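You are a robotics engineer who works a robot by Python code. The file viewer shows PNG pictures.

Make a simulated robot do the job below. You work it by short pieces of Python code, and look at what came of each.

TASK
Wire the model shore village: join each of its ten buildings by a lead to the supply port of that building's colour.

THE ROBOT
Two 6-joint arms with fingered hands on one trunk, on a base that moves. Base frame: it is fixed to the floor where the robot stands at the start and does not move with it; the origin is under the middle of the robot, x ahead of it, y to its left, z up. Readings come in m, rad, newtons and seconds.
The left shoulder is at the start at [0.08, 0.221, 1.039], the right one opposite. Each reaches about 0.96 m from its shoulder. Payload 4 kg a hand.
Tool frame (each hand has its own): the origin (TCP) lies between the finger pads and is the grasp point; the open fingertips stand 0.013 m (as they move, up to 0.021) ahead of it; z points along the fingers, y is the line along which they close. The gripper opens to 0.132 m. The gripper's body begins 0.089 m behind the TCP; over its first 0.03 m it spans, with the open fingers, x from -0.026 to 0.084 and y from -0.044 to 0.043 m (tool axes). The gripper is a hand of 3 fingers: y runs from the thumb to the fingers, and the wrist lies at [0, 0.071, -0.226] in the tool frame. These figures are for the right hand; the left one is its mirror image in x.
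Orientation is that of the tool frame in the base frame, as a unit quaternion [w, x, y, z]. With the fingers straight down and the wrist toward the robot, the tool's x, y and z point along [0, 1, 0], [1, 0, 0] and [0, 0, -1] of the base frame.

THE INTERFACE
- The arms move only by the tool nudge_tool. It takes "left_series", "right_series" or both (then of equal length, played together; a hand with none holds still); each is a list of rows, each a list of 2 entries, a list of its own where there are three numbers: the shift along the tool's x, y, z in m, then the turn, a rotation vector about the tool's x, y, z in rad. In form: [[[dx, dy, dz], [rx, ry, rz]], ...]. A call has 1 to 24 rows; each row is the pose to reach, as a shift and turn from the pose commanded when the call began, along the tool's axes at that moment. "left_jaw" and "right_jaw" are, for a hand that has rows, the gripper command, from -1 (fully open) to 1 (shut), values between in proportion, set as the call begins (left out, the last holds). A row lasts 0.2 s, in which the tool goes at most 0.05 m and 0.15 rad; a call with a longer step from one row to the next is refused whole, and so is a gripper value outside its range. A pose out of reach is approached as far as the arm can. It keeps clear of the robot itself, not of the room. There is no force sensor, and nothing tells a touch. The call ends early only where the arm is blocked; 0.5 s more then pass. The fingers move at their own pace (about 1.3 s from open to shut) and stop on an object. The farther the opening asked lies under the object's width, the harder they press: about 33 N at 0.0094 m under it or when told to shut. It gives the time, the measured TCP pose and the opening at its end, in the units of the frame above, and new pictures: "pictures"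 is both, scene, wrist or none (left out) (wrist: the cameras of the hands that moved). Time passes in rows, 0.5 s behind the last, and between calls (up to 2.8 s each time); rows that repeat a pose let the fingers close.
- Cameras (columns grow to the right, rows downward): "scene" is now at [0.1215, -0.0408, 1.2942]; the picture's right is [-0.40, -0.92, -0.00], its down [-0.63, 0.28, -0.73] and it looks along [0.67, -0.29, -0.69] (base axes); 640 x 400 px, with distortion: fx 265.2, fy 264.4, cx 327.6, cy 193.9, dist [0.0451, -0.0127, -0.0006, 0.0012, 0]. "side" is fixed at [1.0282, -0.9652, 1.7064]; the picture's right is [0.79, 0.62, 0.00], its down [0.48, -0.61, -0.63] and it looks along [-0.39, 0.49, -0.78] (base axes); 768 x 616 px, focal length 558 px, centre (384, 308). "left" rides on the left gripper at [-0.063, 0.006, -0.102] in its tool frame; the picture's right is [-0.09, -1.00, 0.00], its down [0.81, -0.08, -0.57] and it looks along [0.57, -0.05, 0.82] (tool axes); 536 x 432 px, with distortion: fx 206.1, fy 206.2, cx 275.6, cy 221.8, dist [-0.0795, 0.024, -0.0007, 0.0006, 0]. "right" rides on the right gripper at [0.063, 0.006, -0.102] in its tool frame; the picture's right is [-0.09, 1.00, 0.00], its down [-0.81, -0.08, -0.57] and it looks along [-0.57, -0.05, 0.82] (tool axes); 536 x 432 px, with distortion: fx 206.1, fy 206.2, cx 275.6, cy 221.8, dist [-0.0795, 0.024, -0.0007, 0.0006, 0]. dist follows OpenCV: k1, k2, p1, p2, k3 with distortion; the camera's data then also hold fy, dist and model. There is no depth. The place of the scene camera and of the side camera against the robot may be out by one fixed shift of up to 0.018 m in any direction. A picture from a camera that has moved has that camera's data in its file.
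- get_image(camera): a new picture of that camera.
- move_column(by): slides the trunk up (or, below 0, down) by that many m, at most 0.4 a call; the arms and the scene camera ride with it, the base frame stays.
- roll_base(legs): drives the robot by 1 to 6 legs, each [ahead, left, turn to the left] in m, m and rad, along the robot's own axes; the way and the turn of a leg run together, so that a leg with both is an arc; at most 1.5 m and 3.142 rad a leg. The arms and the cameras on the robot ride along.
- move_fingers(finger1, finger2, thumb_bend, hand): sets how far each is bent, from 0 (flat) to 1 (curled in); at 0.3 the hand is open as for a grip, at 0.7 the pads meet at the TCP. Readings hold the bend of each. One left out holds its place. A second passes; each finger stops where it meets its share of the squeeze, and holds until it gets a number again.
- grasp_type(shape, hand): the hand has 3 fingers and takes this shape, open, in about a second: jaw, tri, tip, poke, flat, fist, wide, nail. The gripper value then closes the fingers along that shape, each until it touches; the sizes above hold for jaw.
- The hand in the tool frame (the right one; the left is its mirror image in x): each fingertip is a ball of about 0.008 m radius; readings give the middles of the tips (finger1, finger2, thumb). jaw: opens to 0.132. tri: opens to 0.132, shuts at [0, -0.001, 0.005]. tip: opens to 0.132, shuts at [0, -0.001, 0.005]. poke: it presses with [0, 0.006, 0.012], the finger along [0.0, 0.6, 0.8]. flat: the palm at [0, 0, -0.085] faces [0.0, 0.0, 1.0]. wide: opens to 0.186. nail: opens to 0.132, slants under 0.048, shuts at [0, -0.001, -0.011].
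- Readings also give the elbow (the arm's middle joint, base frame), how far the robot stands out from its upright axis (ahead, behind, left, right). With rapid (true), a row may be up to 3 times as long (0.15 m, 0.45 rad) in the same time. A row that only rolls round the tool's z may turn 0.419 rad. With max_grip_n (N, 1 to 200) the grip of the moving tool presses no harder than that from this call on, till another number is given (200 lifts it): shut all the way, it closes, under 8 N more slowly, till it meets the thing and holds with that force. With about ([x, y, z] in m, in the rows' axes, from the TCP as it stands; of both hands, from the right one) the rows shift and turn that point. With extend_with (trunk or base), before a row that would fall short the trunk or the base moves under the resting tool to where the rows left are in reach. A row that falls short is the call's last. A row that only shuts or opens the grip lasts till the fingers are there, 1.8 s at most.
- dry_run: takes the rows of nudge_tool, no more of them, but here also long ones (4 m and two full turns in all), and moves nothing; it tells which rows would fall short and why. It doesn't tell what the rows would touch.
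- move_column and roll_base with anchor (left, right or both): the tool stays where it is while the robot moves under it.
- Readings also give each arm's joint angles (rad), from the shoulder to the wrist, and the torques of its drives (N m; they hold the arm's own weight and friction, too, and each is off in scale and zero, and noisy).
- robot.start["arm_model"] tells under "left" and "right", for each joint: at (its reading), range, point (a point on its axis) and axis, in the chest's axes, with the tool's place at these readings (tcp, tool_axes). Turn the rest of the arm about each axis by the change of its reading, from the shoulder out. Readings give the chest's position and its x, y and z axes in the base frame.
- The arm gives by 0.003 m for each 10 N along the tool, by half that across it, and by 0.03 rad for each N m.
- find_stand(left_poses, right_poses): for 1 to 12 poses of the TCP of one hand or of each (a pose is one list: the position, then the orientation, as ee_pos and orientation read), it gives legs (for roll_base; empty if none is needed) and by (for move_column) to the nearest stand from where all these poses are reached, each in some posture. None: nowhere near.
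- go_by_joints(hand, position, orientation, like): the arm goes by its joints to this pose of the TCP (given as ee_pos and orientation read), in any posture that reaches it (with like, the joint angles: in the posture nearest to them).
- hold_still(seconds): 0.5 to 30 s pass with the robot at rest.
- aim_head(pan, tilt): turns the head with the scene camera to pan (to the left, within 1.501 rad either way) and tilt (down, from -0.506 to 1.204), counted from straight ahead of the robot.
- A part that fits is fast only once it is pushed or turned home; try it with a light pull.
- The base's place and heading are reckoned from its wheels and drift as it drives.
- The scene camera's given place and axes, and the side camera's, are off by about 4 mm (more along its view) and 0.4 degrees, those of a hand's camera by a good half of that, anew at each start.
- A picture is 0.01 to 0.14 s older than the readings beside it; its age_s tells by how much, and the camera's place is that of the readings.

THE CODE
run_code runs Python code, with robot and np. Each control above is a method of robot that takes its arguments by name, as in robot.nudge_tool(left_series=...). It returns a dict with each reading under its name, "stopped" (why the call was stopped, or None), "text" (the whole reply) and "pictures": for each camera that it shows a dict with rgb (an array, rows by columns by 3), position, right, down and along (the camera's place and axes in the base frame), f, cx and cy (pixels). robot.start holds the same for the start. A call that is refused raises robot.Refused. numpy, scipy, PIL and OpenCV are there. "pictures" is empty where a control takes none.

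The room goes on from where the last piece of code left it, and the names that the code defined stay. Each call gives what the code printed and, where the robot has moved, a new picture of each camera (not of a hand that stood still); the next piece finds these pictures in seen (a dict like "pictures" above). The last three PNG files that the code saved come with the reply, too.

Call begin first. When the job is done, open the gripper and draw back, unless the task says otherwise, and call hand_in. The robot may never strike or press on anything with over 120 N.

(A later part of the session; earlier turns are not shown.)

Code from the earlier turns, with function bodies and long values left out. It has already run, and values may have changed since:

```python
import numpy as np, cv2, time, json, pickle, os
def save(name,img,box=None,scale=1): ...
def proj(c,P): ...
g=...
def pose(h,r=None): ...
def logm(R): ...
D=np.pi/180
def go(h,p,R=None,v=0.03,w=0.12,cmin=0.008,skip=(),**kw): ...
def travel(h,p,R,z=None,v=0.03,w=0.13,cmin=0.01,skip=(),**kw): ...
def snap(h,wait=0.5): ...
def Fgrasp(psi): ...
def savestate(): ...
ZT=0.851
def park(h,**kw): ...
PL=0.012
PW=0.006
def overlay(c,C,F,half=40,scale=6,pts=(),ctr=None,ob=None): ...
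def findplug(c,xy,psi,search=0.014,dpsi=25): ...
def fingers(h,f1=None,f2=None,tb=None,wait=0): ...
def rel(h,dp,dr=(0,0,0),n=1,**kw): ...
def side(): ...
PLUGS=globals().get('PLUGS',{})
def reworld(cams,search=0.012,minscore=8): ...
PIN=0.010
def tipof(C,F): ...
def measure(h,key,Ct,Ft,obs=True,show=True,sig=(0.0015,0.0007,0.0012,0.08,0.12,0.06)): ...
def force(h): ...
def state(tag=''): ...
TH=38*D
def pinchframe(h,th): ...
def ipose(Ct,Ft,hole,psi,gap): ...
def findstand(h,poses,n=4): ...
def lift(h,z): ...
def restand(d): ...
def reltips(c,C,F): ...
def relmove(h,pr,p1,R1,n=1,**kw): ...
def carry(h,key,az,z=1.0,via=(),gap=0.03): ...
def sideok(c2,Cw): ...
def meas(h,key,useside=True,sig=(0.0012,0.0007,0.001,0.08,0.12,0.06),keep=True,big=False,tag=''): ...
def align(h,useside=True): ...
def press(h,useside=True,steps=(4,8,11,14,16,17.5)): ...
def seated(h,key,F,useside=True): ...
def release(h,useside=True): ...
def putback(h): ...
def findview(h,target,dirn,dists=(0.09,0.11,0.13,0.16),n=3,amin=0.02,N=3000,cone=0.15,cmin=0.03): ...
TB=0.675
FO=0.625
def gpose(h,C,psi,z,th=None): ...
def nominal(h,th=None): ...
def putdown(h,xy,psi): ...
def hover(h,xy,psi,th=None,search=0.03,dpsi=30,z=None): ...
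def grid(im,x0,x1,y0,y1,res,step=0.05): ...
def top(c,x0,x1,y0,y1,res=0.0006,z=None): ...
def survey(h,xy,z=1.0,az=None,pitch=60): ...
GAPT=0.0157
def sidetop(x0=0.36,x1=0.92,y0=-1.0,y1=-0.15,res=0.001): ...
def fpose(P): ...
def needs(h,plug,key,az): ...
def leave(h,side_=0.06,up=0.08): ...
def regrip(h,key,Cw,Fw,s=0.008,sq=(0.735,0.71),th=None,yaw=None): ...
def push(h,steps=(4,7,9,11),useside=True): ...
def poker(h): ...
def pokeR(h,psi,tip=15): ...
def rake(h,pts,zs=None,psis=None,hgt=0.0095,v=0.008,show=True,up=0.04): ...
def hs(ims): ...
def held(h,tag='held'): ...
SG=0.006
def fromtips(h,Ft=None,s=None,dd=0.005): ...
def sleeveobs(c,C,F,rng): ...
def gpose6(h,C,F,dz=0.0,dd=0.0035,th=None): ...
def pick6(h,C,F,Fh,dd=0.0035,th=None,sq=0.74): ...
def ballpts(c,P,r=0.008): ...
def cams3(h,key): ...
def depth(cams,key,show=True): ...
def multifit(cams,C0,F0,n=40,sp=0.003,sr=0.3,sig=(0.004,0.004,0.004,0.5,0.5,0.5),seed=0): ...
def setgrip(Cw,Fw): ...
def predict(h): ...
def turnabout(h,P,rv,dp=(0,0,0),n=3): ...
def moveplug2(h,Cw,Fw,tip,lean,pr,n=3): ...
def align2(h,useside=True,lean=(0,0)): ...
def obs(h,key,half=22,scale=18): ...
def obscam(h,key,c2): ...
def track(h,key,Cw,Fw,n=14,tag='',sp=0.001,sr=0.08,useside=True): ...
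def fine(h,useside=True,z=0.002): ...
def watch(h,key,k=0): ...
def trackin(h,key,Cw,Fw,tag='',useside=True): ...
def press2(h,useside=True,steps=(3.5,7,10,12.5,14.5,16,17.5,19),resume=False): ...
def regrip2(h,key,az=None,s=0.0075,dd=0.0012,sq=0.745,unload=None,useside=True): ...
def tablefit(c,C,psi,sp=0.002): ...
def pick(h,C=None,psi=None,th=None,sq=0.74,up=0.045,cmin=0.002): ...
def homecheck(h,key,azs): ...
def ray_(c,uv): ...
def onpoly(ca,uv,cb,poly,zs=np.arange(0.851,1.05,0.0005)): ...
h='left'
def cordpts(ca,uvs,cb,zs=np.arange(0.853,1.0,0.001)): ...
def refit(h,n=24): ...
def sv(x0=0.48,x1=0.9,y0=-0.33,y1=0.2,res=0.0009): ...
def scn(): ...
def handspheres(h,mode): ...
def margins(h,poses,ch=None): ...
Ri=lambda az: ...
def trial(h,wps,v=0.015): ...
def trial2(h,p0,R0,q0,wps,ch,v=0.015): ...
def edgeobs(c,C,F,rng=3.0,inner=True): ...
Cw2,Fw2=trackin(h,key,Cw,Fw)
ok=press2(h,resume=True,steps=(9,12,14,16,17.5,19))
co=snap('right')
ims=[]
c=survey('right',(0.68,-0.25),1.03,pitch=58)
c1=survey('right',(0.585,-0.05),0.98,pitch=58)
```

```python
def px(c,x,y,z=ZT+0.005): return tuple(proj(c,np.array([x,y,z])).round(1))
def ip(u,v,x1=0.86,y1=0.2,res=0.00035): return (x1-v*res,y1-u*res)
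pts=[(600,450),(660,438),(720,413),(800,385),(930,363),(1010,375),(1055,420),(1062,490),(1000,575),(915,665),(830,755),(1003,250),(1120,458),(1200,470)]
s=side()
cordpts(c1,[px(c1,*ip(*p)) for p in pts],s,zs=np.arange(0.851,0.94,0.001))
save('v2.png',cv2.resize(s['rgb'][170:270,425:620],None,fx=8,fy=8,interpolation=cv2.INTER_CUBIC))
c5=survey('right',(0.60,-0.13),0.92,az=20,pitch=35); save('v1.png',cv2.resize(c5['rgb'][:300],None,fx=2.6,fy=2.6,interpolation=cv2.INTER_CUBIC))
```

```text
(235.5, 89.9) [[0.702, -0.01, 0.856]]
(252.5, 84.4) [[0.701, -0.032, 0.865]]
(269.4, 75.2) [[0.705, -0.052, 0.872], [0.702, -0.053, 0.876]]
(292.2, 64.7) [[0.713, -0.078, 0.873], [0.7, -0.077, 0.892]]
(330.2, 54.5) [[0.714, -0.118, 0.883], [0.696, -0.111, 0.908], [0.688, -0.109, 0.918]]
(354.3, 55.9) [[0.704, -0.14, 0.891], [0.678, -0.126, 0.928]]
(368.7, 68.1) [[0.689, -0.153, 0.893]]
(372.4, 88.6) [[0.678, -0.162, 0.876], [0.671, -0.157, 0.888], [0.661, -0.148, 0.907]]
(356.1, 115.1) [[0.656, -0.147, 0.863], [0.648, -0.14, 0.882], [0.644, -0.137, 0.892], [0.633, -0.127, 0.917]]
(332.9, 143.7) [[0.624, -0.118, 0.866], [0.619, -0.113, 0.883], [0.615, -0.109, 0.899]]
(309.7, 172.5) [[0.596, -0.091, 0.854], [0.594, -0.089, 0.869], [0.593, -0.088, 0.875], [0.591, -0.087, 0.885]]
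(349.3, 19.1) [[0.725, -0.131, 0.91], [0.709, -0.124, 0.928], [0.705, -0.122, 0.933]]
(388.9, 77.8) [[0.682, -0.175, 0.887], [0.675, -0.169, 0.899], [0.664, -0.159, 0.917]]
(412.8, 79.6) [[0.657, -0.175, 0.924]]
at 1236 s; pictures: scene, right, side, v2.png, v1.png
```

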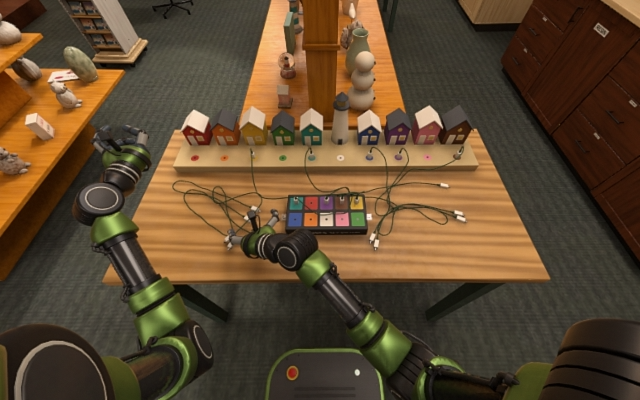

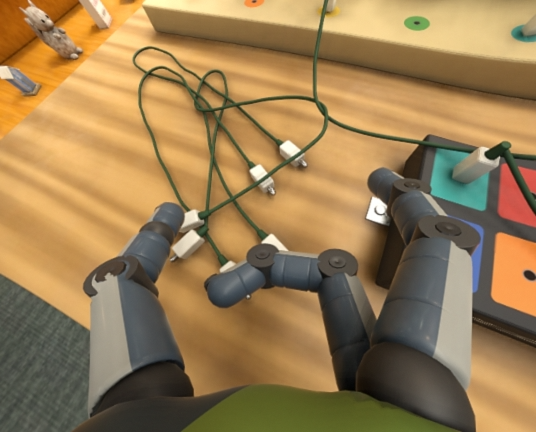

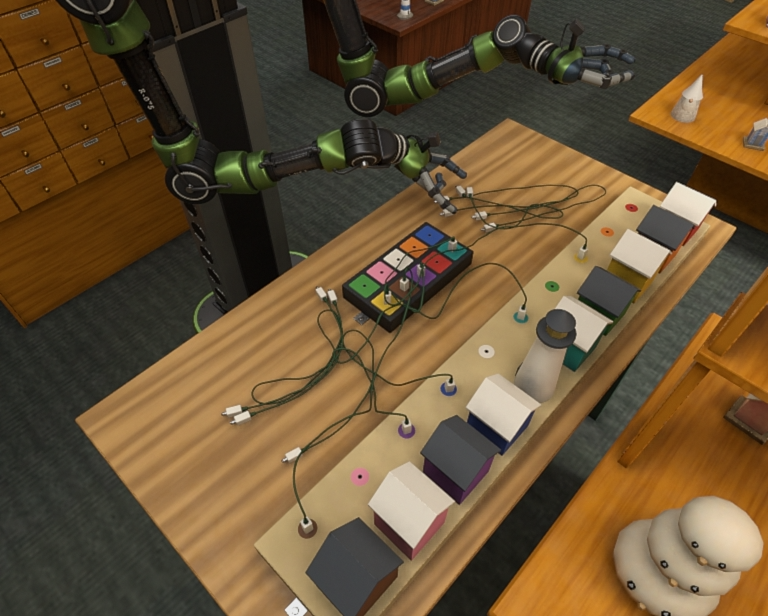

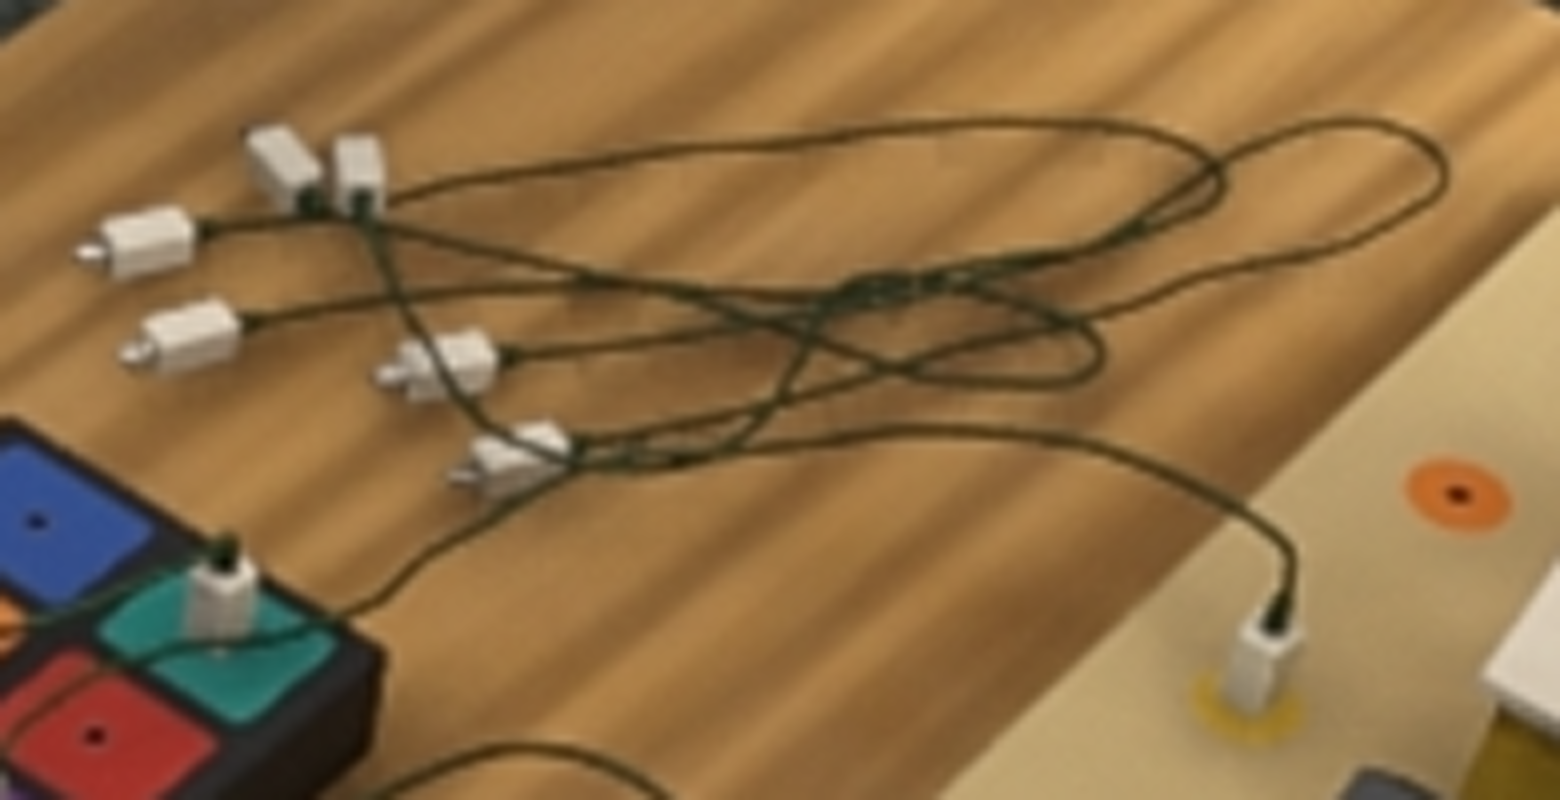

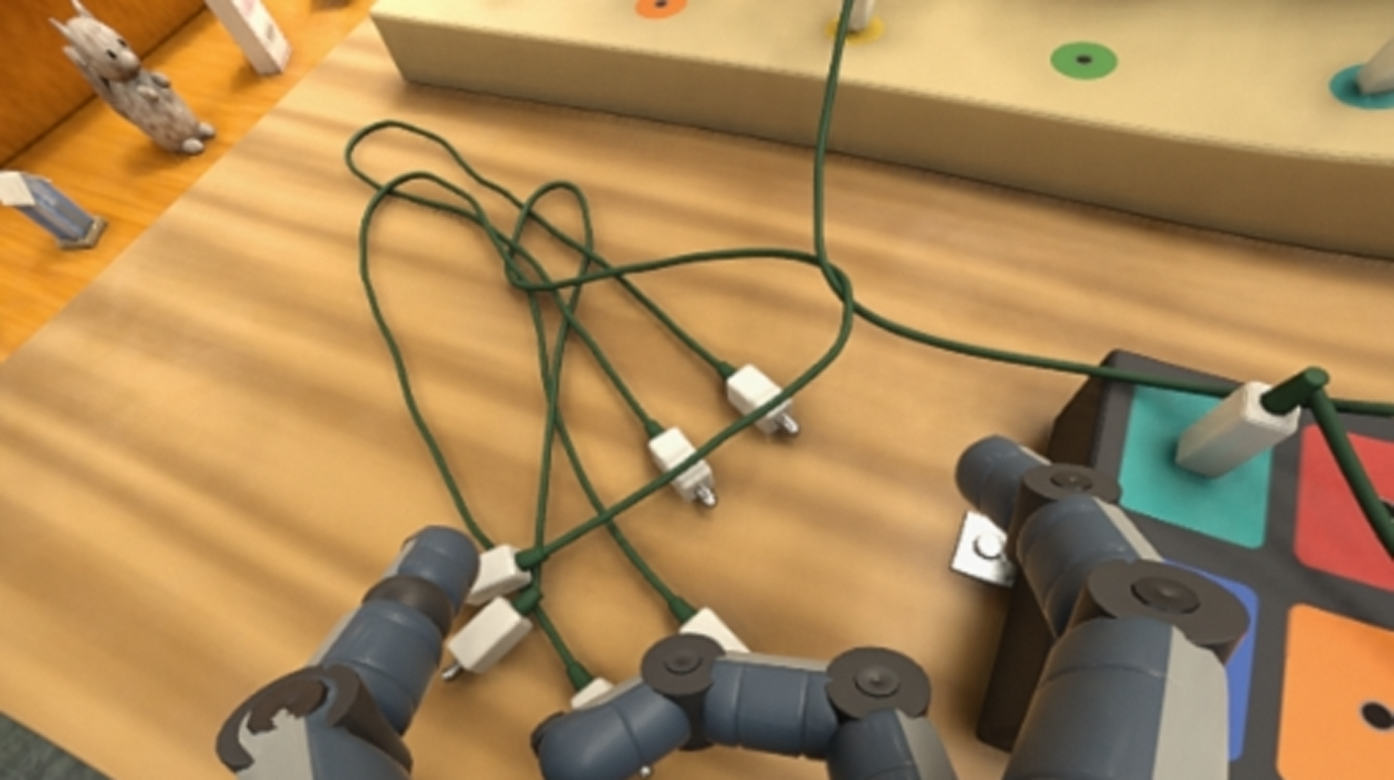

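```python
h='right'
c6=survey(h,(0.52,-0.06),0.92,az=10,pitch=58)
for nm,xy,ps in [('H1',(0.548,-0.064),150),('H2',(0.568,-0.056),125),('I1',(0.665,-0.13),-122),('I2',(0.628,-0.108),-125),('J1',(0.565,-0.144),-120),('J2',(0.533,-0.117),-122)]:
    C,psi,F,info=findplug(c6 if nm[0]!='I' else c1,xy,ps*D,0.006,12); PLUGS[nm]=(C,psi); print(nm,C.round(4),round(psi/D),round(info['score']))
save('v1.png',top(c6,0.50,0.66,-0.17,0.03,0.0002,z=ZT+0.008))
```

```text
H1 [ 0.5483 -0.0648  0.857 ] 153 166
H2 [ 0.5687 -0.0565  0.857 ] 128 153
I1 [ 0.6645 -0.1286  0.857 ] -122 151
I2 [ 0.6305 -0.1061  0.857 ] -128 136
J1 [ 0.5656 -0.1421  0.857 ] -121 169
J2 [ 0.5336 -0.1155  0.857 ] -124 163
at 1237 s; pictures: scene, right, side, v1.png
```

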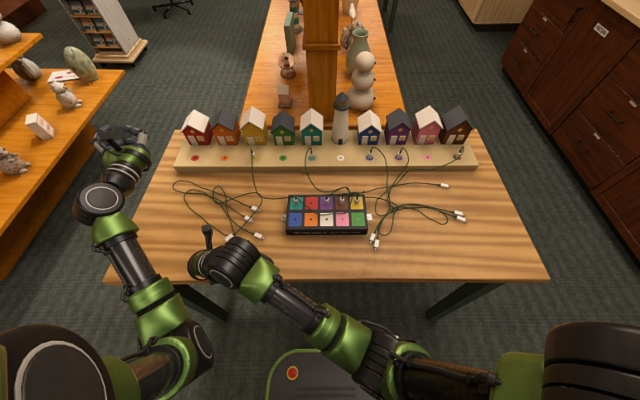

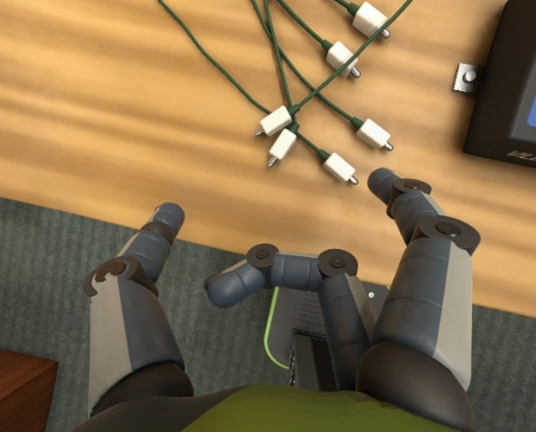

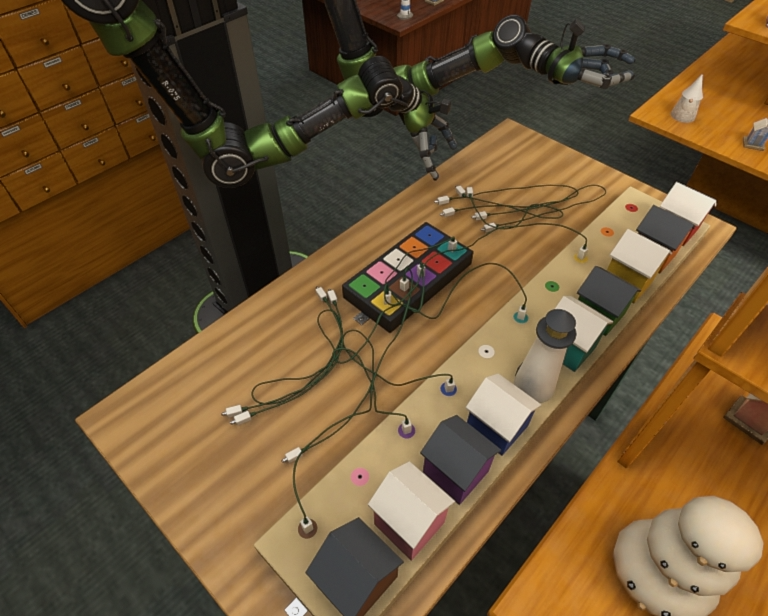

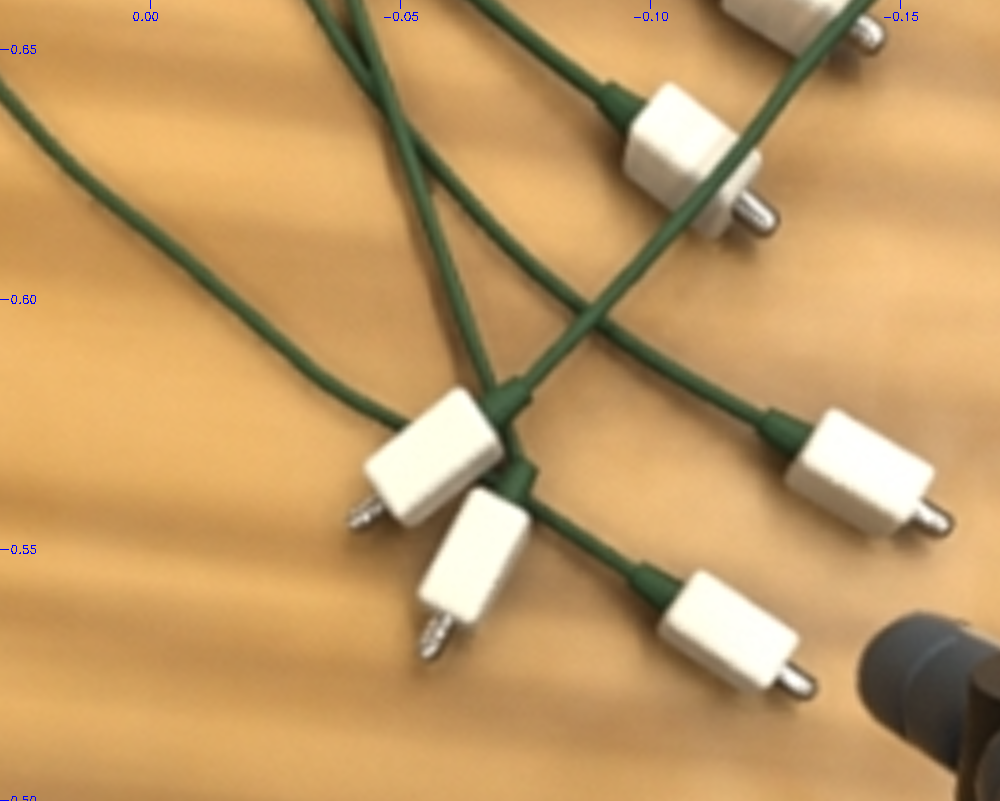

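```python
import glob, re, os
fs=sorted(glob.glob('/workdir/lib*.py'),key=lambda s:int(re.findall(r'(\d+)',s)[-1]))
defs={}
for f in fs:
    src=open(f).read()
    for m in re.finditer(r'(?m)^def (\w+)\(.*?(?=^def |^\S(?!ef )|\Z)',src,flags=re.S):
        defs[m.group(1)]=(f,m.group(0))
print(len(defs))
for k,v in defs.items():
    print(os.path.basename(v[0]), v[1].split('\n')[0])
```

```text
138
lib0.py def save(name,img,box=None,scale=1):
lib0.py def Kof(c):
lib0.py def Rof(c):
lib0.py def ray(c,uv):
lib0.py def proj(c,P):
lib0.py def onz(c,uv,z):
lib0.py def tri(obs):
lib0.py def ortho(c,x0,x1,y0,y1,z,res=0.001):
lib0.py def q2R(q): return Rot.from_quat([q[1],q[2],q[3],q[0]]).as_matrix()
lib0.py def R2q(R):
lib1.py def rod(a,t):
lib1.py def fk(h,q,full=False):
lib1.py def rotvec(R):
lib1.py def ik(h,p,R,q0,it=60,margin=0.03):
lib2.py def upd(r):
lib2.py def pose(h,r=None):
lib2.py def joints(h): return np.array(g.r[h+'_joint angles'])
lib2.py def chest(r=None):
lib2.py def fkw(h,q,ch=None):
lib2.py def ikw(h,p,R,q0,ch=None,**k):
lib2.py def expm(v): return Rot.from_rotvec(v).as_matrix()
lib2.py def logm(R): return Rot.from_matrix(R).as_rotvec()
lib2.py def interp(p0,R0,p1,R1,v=0.03,w=0.12,nmin=1):
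lib2.py def play(h,path,pictures=None,base=None,**kw):
lib2.py def goto(h,p,R=None,v=0.03,w=0.12,**kw):
lib2.py def jpath(h,q0,q1,v=0.035,w=0.12):
lib2.py def jgo(h,q1,**kw):
lib2.py def st(h):
lib3.py def ika(h,p,R):
lib3.py def marg(h,q):
lib3.py def sols(h,p,R,ch=None):
lib3.py def Rz(a): return rod(np.array([0,0,1.]),a)
lib3.py def Ry(a): return rod(np.array([0,1.,0]),a)
lib3.py def Rx(a): return rod(np.array([1.,0,0]),a)
lib3.py def Rdown(h,psi,tilt=0):
lib3.py def Rins(h,psi,tilt=0):
lib4.py def best(h,p,R,q0=None,mm=0.04):
lib4.py def linok(h,path,q0=None,mm=0.03):
lib5.py def go(h,p,R=None,v=0.03,w=0.12,cmin=0.008,skip=(),**kw):
lib4.py def pic(c): return robot.get_image(camera=c)['pictures'][c]
lib5.py def tframe():
lib5.py def boxes():
lib30.py def handspheres(h,mode):
lib5.py def spheres(h,p,R,mode,q=None,ch=None):
lib5.py def clear(h,p,R,mode,q=None,skip=(),ch=None,B=None):
lib5.py def other(h): return 'left' if h=='right' else 'right'
lib5.py def check(h,path,mode=None,q0=None,skip=(),ch=None,arms=True):
lib8.py def snap(h,wait=0.5):
lib6.py def resample(path,p0,R0,v,w):
lib6.py def plan_travel(h,p,R,z=None,mode=None,start=None,v=0.03,w=0.13,cmin=0.01,skip=(),ch=None,verbose=False):
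lib6.py def travel(h,p,R,z=None,v=0.03,w=0.13,cmin=0.01,skip=(),**kw):
lib7.py def patch(c,P,half=0.02,res=0.00025):
lib7.py def handmask(c):
lib7.py def findhole(c,P,search=0.008,mask=None,show=False):
lib7.py def fixcam(c,x):
lib8.py def toolcam(c):
lib14.py def pinchframe(h,th):
lib8.py def Fgrasp(psi):
lib8.py def Finsert(psi):
lib8.py def toolpose(h,th,Pw,Fw):
lib8.py def savestate():
lib9.py def plugedges(C,F,cam):
lib9.py def sample(img,uv):
lib9.py def occl(c,W):
lib30.py def edgeobs(c,C,F,rng=3.0,inner=True):
lib9.py def fitplug(cams,C,F,sig,rngs=(4,3,2,1.5),C0=None,F0=None):
lib9.py def overlay(c,C,F,half=40,scale=6,pts=(),ctr=None,ob=None):
lib9.py def findplug(c,xy,psi,search=0.014,dpsi=25):
lib9.py def fingers(h,f1=None,f2=None,tb=None,wait=0):
lib9.py def tips(h): return np.array(g.r[h+'_fingertips'])
lib9.py def mkpinch(h):
lib10.py def side():
lib10.py def selfocc(c,P,extra=0.004):
lib12.py def register(c,focus,rad=0.13,rngs=(6,4,2.5,1.5),sp=0.002,sr=0.002,verbose=True,others=()):
lib11.py def shiftworld(dp,yaw=0,about=None):
lib11.py def reworld(cams,search=0.012,minscore=8):
lib11.py def blocked(o,P,S_,r):
lib11.py def findobs(h,target,hold=None,n=3,dmin=0.14):
lib12.py def outline(k):
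lib12.py def hidden(c,W,others=()):
lib13.py def pinedges(C,F,cam):
lib13.py def holdspheres(h,pr=None,tp=None):
lib13.py def pinobs(c,C,F,rng):
lib13.py def tipof(C,F): return C+F[:,0]*(PL+PIN)
lib13.py def moveplug(h,Cw,Fw,tip,straight=True,pr=None,n=1,dyaw=0,**kw):
lib13.py def measure(h,key,Ct,Ft,obs=True,show=True,sig=(0.0015,0.0007,0.0012,0.08,0.12,0.06)):
lib16.py def gpose(h,C,psi,z,th=None):
lib16.py def nominal(h,th=None):
lib14.py def ipose(Ct,Ft,hole,psi,gap):
lib14.py def findstand(h,poses,n=4):
lib14.py def lift(h,z):
lib14.py def restand(d):
lib14.py def reltips(c,C,F):
lib14.py def relmove(h,pr,p1,R1,n=1,**kw):
lib17.py def hover(h,xy,psi,th=None,search=0.03,dpsi=30,z=None):
lib30.py def pick(h,C=None,psi=None,th=None,sq=0.74,up=0.045,cmin=0.002):
lib14.py def carry(h,key,az,z=1.0,via=(),gap=0.03):
lib14.py def sideok(c2,Cw):
lib14.py def meas(h,key,useside=True,sig=(0.0012,0.0007,0.001,0.08,0.12,0.06),keep=True,big=False,tag=''):
lib14.py def align(h,useside=True):
lib14.py def press(h,useside=True,steps=(4,8,11,14,16,17.5)):
lib14.py def seated(h,key,F,useside=True):
lib14.py def release(h,useside=True):
lib15.py def putback(h):
lib16.py def putdown(h,xy,psi):
lib18.py def grid(im,x0,x1,y0,y1,res,step=0.05):
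lib18.py def top(c,x0,x1,y0,y1,res=0.0006,z=None): return grid(ortho(c,x0,x1,y0,y1,ZT+0.008 if z is None else z,res),x0,x1,y0,y1,res)
lib18.py def survey(h,xy,z=1.0,az=None,pitch=60):
lib19.py def needs(h,plug,key,az):
lib19.py def leave(h,side_=0.06,up=0.08):
lib20.py def regrip(h,key,Cw,Fw,s=0.008,sq=(0.735,0.71),th=None,yaw=None):
lib20.py def push(h,steps=(4,7,9,11),useside=True):
lib21.py def poker(h):
lib21.py def pokeR(h,psi,tip=15):
lib21.py def rake(h,pts,zs=None,psis=None,hgt=0.0095,v=0.008,show=True,up=0.04):
lib21.py def hs(ims):
lib22.py def held(h,tag='held'):
lib23.py def fromtips(h,Ft=None,s=None,dd=0.005):
lib30.py def refit(h,n=24):
lib24.py def sleeveobs(c,C,F,rng):
lib25.py def gpose6(h,C,F,dz=0.0,dd=0.0035,th=None):
lib25.py def pick6(h,C,F,Fh,dd=0.0035,th=None,sq=0.74):
lib27.py def multifit(cams,C0,F0,n=40,sp=0.003,sr=0.3,sig=(0.004,0.004,0.004,0.5,0.5,0.5),seed=0):
lib28.py def track(h,key,Cw,Fw,n=14,tag='',sp=0.001,sr=0.08,useside=True):
lib27.py def setgrip(Cw,Fw):
lib27.py def predict(h):
lib27.py def turnabout(h,P,rv,dp=(0,0,0),n=3):
lib27.py def moveplug2(h,Cw,Fw,tip,lean,pr,n=3):
lib27.py def align2(h,useside=True,lean=(0,0)):
lib29.py def press2(h,useside=True,steps=(3.5,7,10,12.5,14.5,16,17.5,19),resume=False):
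lib27.py def obs(h,key,half=22,scale=18):
lib28.py def obscam(h,key,c2):
lib28.py def fine(h,useside=True,z=0.002):
lib28.py def watch(h,key,k=0):
lib29.py def trackin(h,key,Cw,Fw,tag='',useside=True):
lib29.py def regrip2(h,key,az=None,s=0.0075,dd=0.0012,sq=0.745,unload=None,useside=True):
lib30.py def tablefit(c,C,psi,sp=0.002):
lib30.py def homecheck(h,key,azs):
at 1237 s; pictures: none, as the robot has not moved
```

```python
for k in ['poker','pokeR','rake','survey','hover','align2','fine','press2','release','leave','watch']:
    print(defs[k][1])
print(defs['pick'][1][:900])
c=snap('right'); save('v1.png',top(c,0.46,0.80,-0.24,0.12,0.0005)); save('v2.png',sv(0.45,0.95,-0.5,0.25,0.0008))
```

```text
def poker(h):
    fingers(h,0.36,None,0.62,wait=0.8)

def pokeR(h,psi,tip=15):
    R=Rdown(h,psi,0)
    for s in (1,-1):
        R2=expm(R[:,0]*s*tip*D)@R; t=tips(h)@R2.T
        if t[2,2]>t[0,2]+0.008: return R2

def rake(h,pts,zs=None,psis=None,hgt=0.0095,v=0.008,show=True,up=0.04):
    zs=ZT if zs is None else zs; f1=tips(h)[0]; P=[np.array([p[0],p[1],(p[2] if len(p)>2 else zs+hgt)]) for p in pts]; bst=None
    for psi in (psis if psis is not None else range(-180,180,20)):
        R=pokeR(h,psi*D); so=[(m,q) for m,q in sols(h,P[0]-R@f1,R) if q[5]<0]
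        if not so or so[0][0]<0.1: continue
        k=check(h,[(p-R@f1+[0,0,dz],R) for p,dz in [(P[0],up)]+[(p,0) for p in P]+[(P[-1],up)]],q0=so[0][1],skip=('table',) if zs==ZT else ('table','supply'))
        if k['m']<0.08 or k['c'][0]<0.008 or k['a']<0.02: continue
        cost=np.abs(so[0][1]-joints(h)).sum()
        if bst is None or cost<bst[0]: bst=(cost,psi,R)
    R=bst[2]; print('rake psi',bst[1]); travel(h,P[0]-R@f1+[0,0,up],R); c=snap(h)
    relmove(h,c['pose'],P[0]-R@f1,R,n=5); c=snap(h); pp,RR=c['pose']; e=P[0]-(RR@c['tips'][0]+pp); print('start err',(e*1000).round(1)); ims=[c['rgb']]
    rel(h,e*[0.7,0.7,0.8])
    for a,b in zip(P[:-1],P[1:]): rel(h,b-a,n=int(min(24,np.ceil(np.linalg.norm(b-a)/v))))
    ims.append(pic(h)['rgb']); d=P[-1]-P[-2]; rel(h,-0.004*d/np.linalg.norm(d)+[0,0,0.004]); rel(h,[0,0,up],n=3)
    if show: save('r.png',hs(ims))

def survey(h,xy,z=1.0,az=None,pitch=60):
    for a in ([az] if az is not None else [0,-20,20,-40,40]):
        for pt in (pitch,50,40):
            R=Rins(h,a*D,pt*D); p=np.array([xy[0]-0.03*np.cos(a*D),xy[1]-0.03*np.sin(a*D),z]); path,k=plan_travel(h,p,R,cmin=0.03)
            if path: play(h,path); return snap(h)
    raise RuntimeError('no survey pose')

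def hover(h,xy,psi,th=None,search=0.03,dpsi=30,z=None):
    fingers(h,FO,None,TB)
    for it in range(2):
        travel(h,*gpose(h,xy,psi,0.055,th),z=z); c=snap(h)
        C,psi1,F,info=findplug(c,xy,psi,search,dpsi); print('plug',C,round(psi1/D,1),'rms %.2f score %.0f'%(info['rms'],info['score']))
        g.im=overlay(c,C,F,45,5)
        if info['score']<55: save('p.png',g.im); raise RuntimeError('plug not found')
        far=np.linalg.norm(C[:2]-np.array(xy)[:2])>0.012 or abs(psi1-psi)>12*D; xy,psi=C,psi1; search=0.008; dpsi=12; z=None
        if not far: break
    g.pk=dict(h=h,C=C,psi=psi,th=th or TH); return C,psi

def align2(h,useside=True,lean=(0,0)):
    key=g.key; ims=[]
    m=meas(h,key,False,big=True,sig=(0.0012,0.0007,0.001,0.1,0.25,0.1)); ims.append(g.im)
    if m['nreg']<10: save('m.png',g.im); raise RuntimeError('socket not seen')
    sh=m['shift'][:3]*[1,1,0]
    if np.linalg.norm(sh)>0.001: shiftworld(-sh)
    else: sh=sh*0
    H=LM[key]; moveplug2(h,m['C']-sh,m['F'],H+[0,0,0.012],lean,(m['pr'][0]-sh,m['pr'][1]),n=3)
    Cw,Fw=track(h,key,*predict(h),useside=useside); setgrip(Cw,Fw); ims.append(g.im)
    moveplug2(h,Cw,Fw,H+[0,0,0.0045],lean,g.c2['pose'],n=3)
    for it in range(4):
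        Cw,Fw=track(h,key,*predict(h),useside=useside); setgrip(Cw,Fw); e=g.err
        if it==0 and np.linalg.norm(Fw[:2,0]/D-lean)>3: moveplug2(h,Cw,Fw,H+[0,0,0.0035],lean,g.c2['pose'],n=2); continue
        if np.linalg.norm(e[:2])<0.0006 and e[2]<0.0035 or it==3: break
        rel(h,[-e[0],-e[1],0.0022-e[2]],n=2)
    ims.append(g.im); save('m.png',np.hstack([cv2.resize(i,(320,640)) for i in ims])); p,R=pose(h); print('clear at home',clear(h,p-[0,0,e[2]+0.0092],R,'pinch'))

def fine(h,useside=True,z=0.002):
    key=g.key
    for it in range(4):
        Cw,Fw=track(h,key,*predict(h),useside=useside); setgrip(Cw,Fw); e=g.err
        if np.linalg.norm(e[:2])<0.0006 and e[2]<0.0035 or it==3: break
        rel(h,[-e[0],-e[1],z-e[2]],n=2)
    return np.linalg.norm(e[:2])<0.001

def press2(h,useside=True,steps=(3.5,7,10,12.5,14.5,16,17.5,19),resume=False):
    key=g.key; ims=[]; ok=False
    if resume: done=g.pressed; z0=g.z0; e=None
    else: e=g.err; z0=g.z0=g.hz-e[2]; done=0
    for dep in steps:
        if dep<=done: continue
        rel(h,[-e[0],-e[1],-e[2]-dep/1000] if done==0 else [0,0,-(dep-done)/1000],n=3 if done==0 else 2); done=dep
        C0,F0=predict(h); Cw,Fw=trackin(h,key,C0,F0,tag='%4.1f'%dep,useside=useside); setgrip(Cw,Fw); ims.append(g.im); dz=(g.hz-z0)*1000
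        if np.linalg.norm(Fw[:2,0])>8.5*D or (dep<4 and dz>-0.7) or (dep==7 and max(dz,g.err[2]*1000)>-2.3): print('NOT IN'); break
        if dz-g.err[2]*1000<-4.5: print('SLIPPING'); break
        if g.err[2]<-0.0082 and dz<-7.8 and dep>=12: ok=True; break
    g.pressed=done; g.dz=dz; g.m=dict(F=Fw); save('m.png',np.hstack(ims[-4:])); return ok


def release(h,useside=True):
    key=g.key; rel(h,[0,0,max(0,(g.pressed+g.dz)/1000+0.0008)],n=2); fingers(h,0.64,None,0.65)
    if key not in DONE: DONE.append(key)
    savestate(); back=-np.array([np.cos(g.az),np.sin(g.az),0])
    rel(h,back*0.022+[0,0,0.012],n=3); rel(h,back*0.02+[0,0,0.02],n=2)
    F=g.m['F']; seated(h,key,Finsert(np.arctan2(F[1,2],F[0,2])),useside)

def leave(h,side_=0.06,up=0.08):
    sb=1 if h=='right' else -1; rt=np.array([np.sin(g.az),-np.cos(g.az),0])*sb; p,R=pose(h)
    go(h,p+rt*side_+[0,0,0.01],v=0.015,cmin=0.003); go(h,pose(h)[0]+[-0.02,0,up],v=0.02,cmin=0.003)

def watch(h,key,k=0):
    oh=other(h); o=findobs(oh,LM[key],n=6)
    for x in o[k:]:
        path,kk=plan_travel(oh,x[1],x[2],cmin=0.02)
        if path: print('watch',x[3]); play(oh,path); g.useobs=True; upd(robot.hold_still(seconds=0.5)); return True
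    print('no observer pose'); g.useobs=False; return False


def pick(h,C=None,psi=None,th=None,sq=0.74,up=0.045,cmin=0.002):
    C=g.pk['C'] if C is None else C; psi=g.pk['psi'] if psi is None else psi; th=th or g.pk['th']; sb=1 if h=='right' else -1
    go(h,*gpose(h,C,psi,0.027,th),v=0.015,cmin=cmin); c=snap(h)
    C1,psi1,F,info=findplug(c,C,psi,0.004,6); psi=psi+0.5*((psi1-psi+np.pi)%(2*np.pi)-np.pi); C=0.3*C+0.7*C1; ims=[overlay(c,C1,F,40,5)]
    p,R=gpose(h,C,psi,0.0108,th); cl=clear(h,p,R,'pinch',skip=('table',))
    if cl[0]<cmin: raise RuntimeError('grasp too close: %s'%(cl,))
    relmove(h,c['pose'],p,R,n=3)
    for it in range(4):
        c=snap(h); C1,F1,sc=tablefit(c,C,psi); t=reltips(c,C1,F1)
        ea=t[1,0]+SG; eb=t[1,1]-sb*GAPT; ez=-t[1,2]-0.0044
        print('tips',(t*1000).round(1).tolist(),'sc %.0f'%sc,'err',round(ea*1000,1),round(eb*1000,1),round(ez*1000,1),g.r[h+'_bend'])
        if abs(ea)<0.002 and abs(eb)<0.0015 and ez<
at 1238 s; pictures: scene, side, v1.png, v2.png
```

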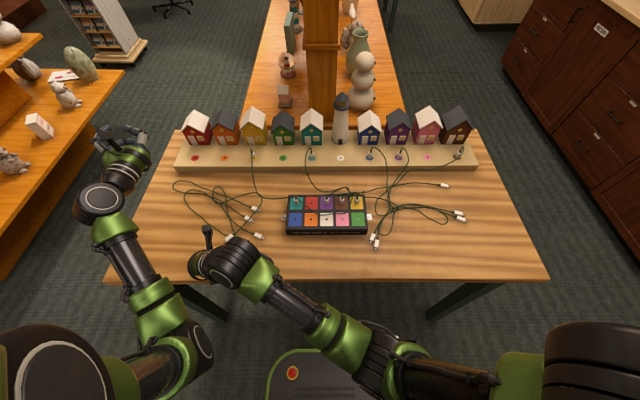

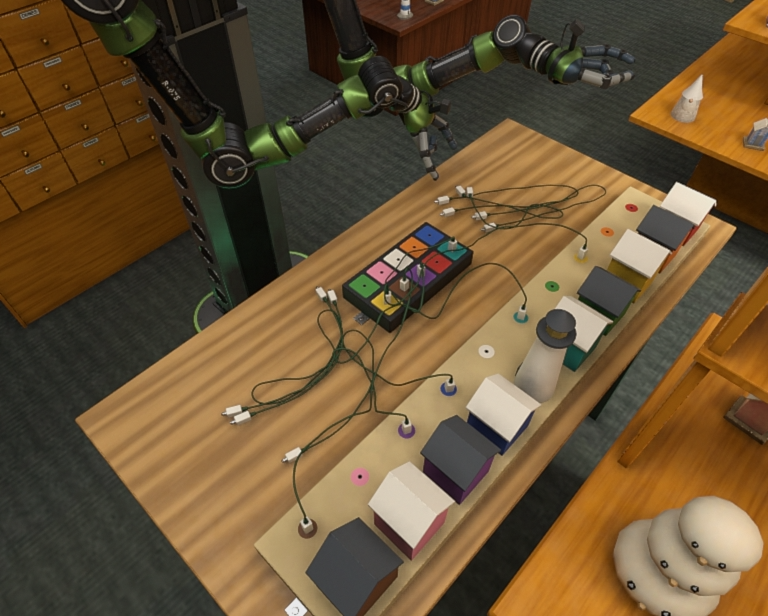

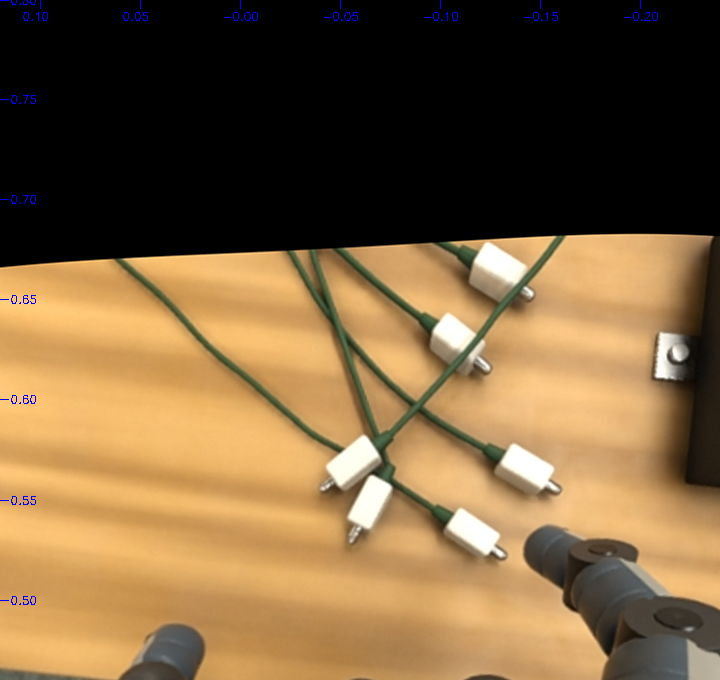

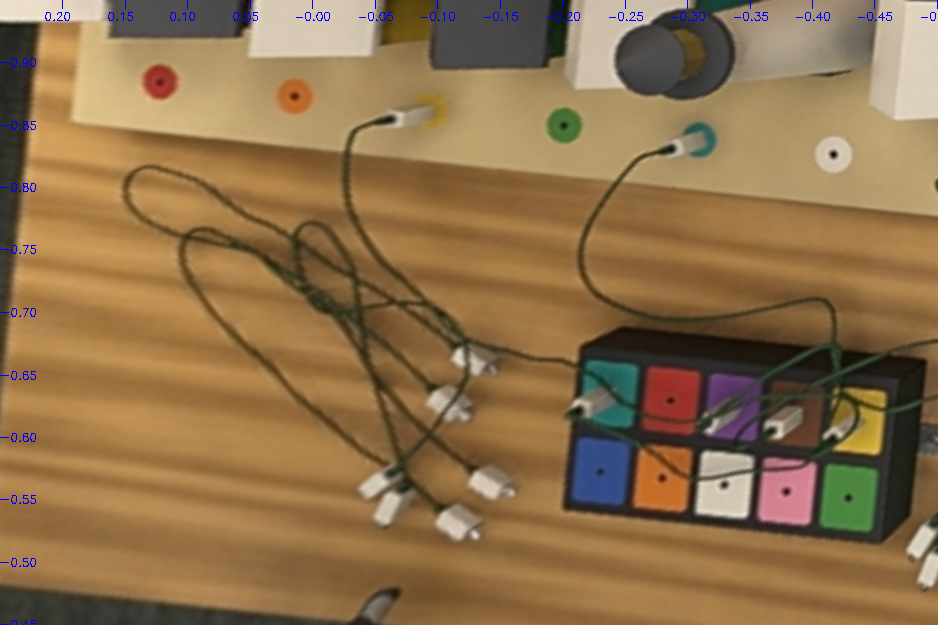

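```python
h='right'
poker(h)
rake(h,[(0.541,-0.0465),(0.553,-0.056),(0.580,-0.037)])
c=survey(h,(0.58,-0.06),0.96,pitch=58); save('v1.png',top(c,0.48,0.82,-0.24,0.14,0.0005))
```

```text
rake psi -180
start err [-0.5  0.1  0.4]
at 1251 s; pictures: scene, right, side, r.png, v1.png
```

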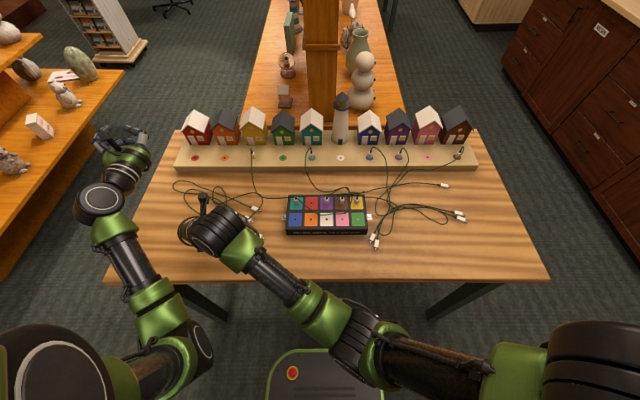

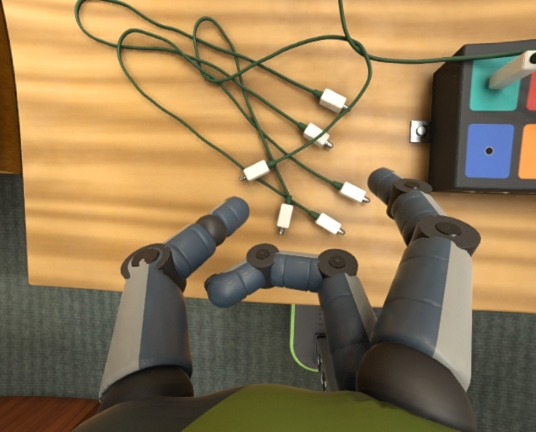

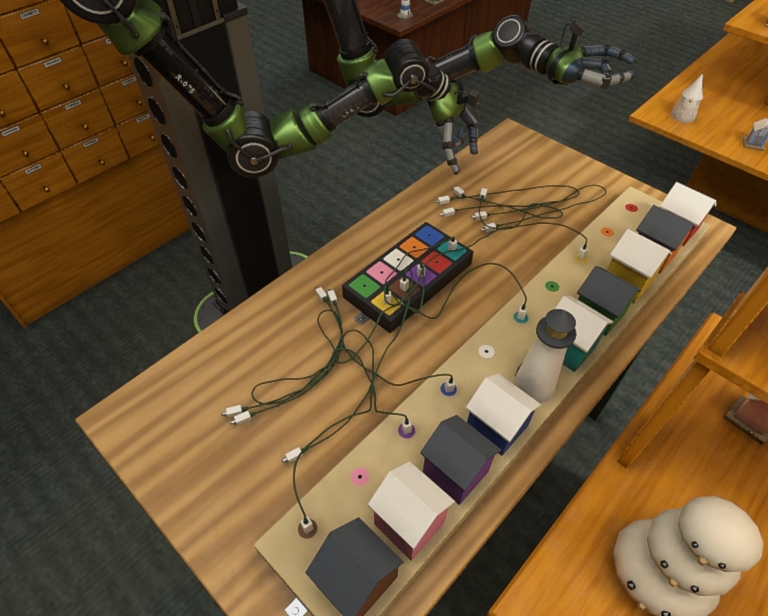

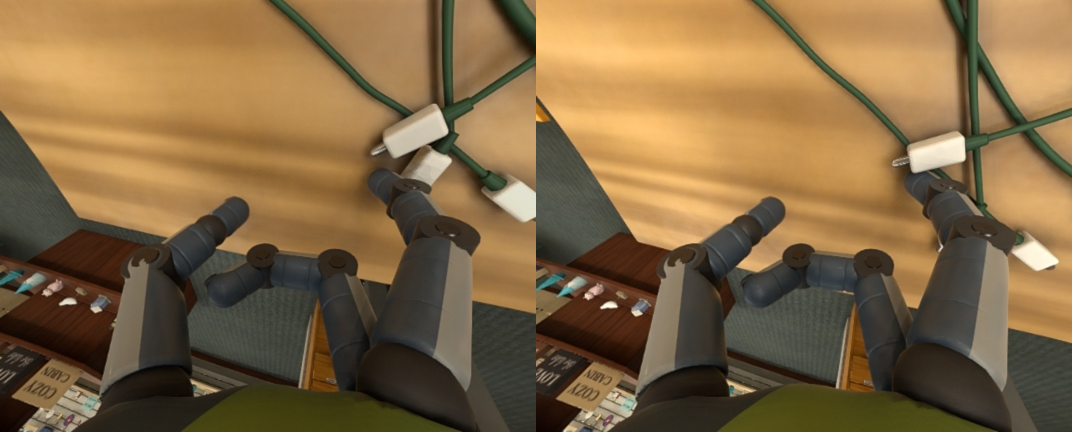

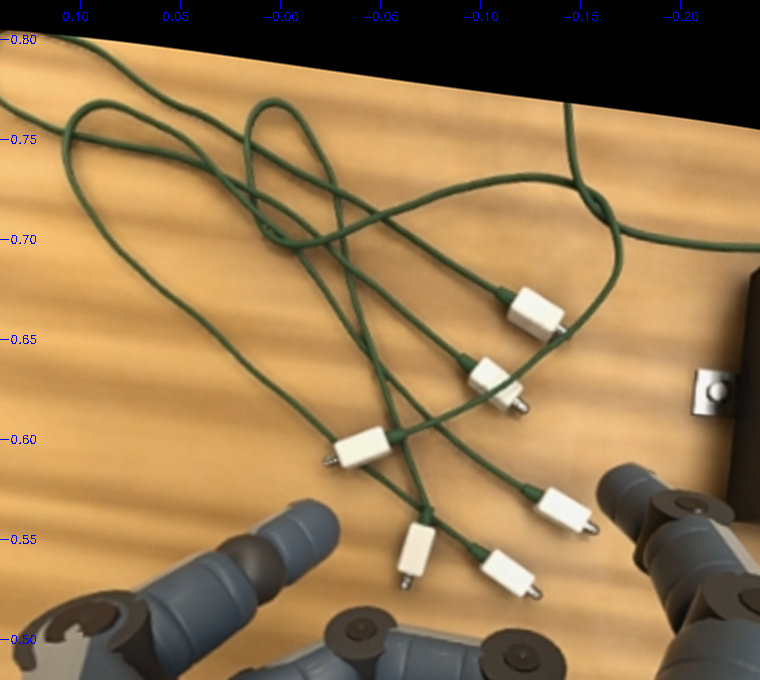

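```python
print(FO,TB,TH/D,SG,GAPT,PL,PW,PIN)
for k,(xy,ps) in dict(H2=((0.596,-0.042),108),H1=((0.546,-0.068),166),I1=((0.665,-0.129),-122),I2=((0.628,-0.106),-128),J1=((0.566,-0.142),-121),J2=((0.534,-0.116),-124)).items():
    C,psi,F,info=findplug(c,xy,ps*D,0.008,15); PLUGS[k]=(C,psi); print(k,C.round(4),round(psi/D,1),round(info['score']),round(info['rms'],2))
C,psi=PLUGS['H2']; cA=c
fingers(h,FO,None,TB)
print(margins(h,[gpose(h,C,psi,0.055),gpose(h,C,psi,0.011)]))
travel(h,*gpose(h,C,psi,0.055)); cB=snap(h)
res=multifit([cA,cB],C,Fgrasp(psi),n=24,sp=0.002,sr=0.2)
for r in res[:5]: print(round(r[0],1),r[1].round(4),(logm(Fgrasp(psi).T@r[2])/D).round(1))
save('p.png',hs([overlay(cA,res[0][1],res[0][2],30,7),overlay(cB,res[0][1],res[0][2],42,5)]))
```

```text
0.625 0.675 38.0 0.006 0.0157 0.012 0.006 0.01
H2 [ 0.5965 -0.0414  0.857 ] 110.7 151 0.81
H1 [ 0.5456 -0.068   0.857 ] 163.2 144 0.51
I1 [ 0.6636 -0.1279  0.857 ] -121.9 156 0.44
I2 [ 0.6283 -0.1075  0.857 ] -128.3 128 0.34
J1 [ 0.5653 -0.1412  0.857 ] -119.9 158 1.0
J2 [ 0.534  -0.1133  0.857 ] -124.9 161 0.67
[0.83, 0.82]
93.8 [ 0.5958 -0.0419  0.8599] [-0.9 -2.   0.5]
93.5 [ 0.5958 -0.0419  0.8599] [-0.9 -2.   0.5]
93.4 [ 0.5958 -0.0419  0.8599] [-1.  -2.1  0.6]
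93.3 [ 0.5958 -0.0419  0.8599] [-1.  -2.   0.5]
93.3 [ 0.5958 -0.0419  0.8599] [-0.9 -2.   0.5]
at 1261 s; pictures: scene, right, side, p.png
```

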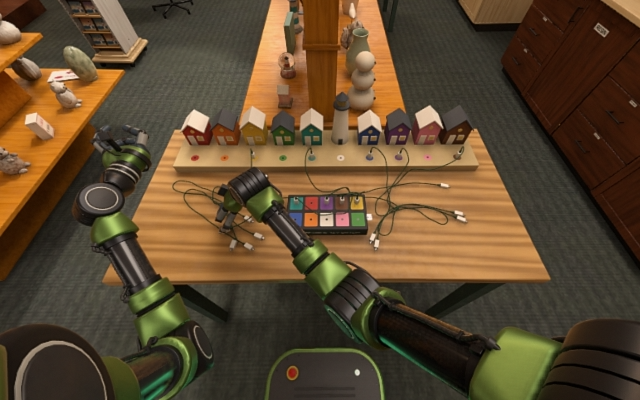

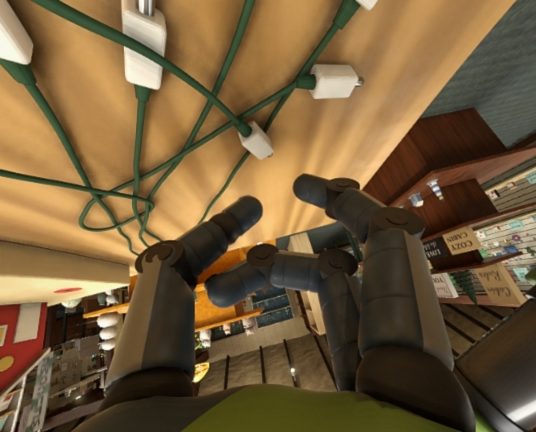

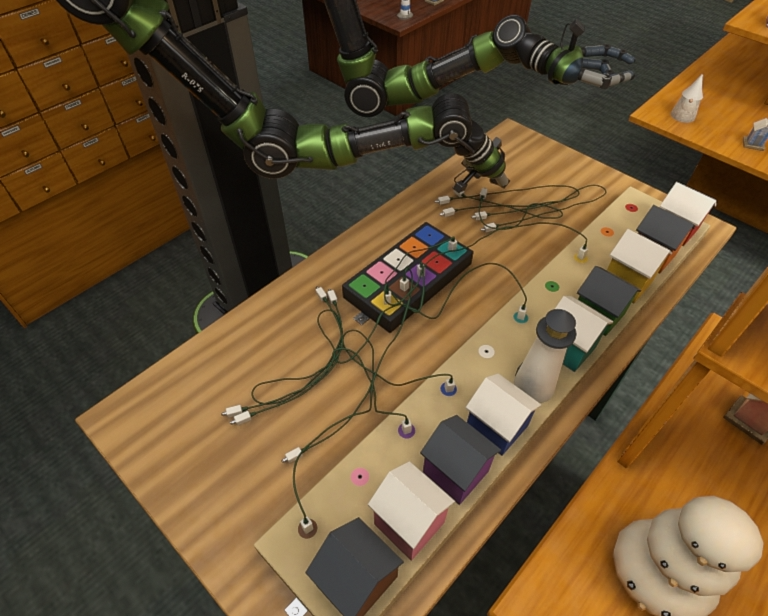

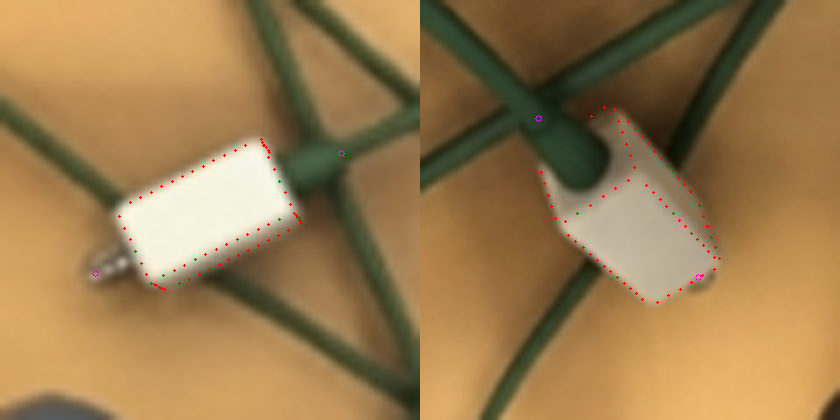

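```python
sc,C,F,info=res[0]
pick6(h,C,F,Fgrasp(psi),dd=0.004)
```

```text
seen [-0.1  0.3  0.3] 0.6747691777205931
(0.005012799182134493, 'table', 14)
tips [[-0.9, -21.0, -5.6], [-6.1, 15.3, -3.0]] [ 0.3 -0.2  0.1] [ 0. -0. -0.]
gap 23.6
refit [15.9, 15.8, 15.8, 15.6, 15.6] [ 1.3  0.3 -0.7] [0.8 2.6 2.3] tips [[-7.6, -11.9, -4.5], [-6.7, 11.7, -4.8]]
at 1269 s; pictures: scene, right, side, p.png
```

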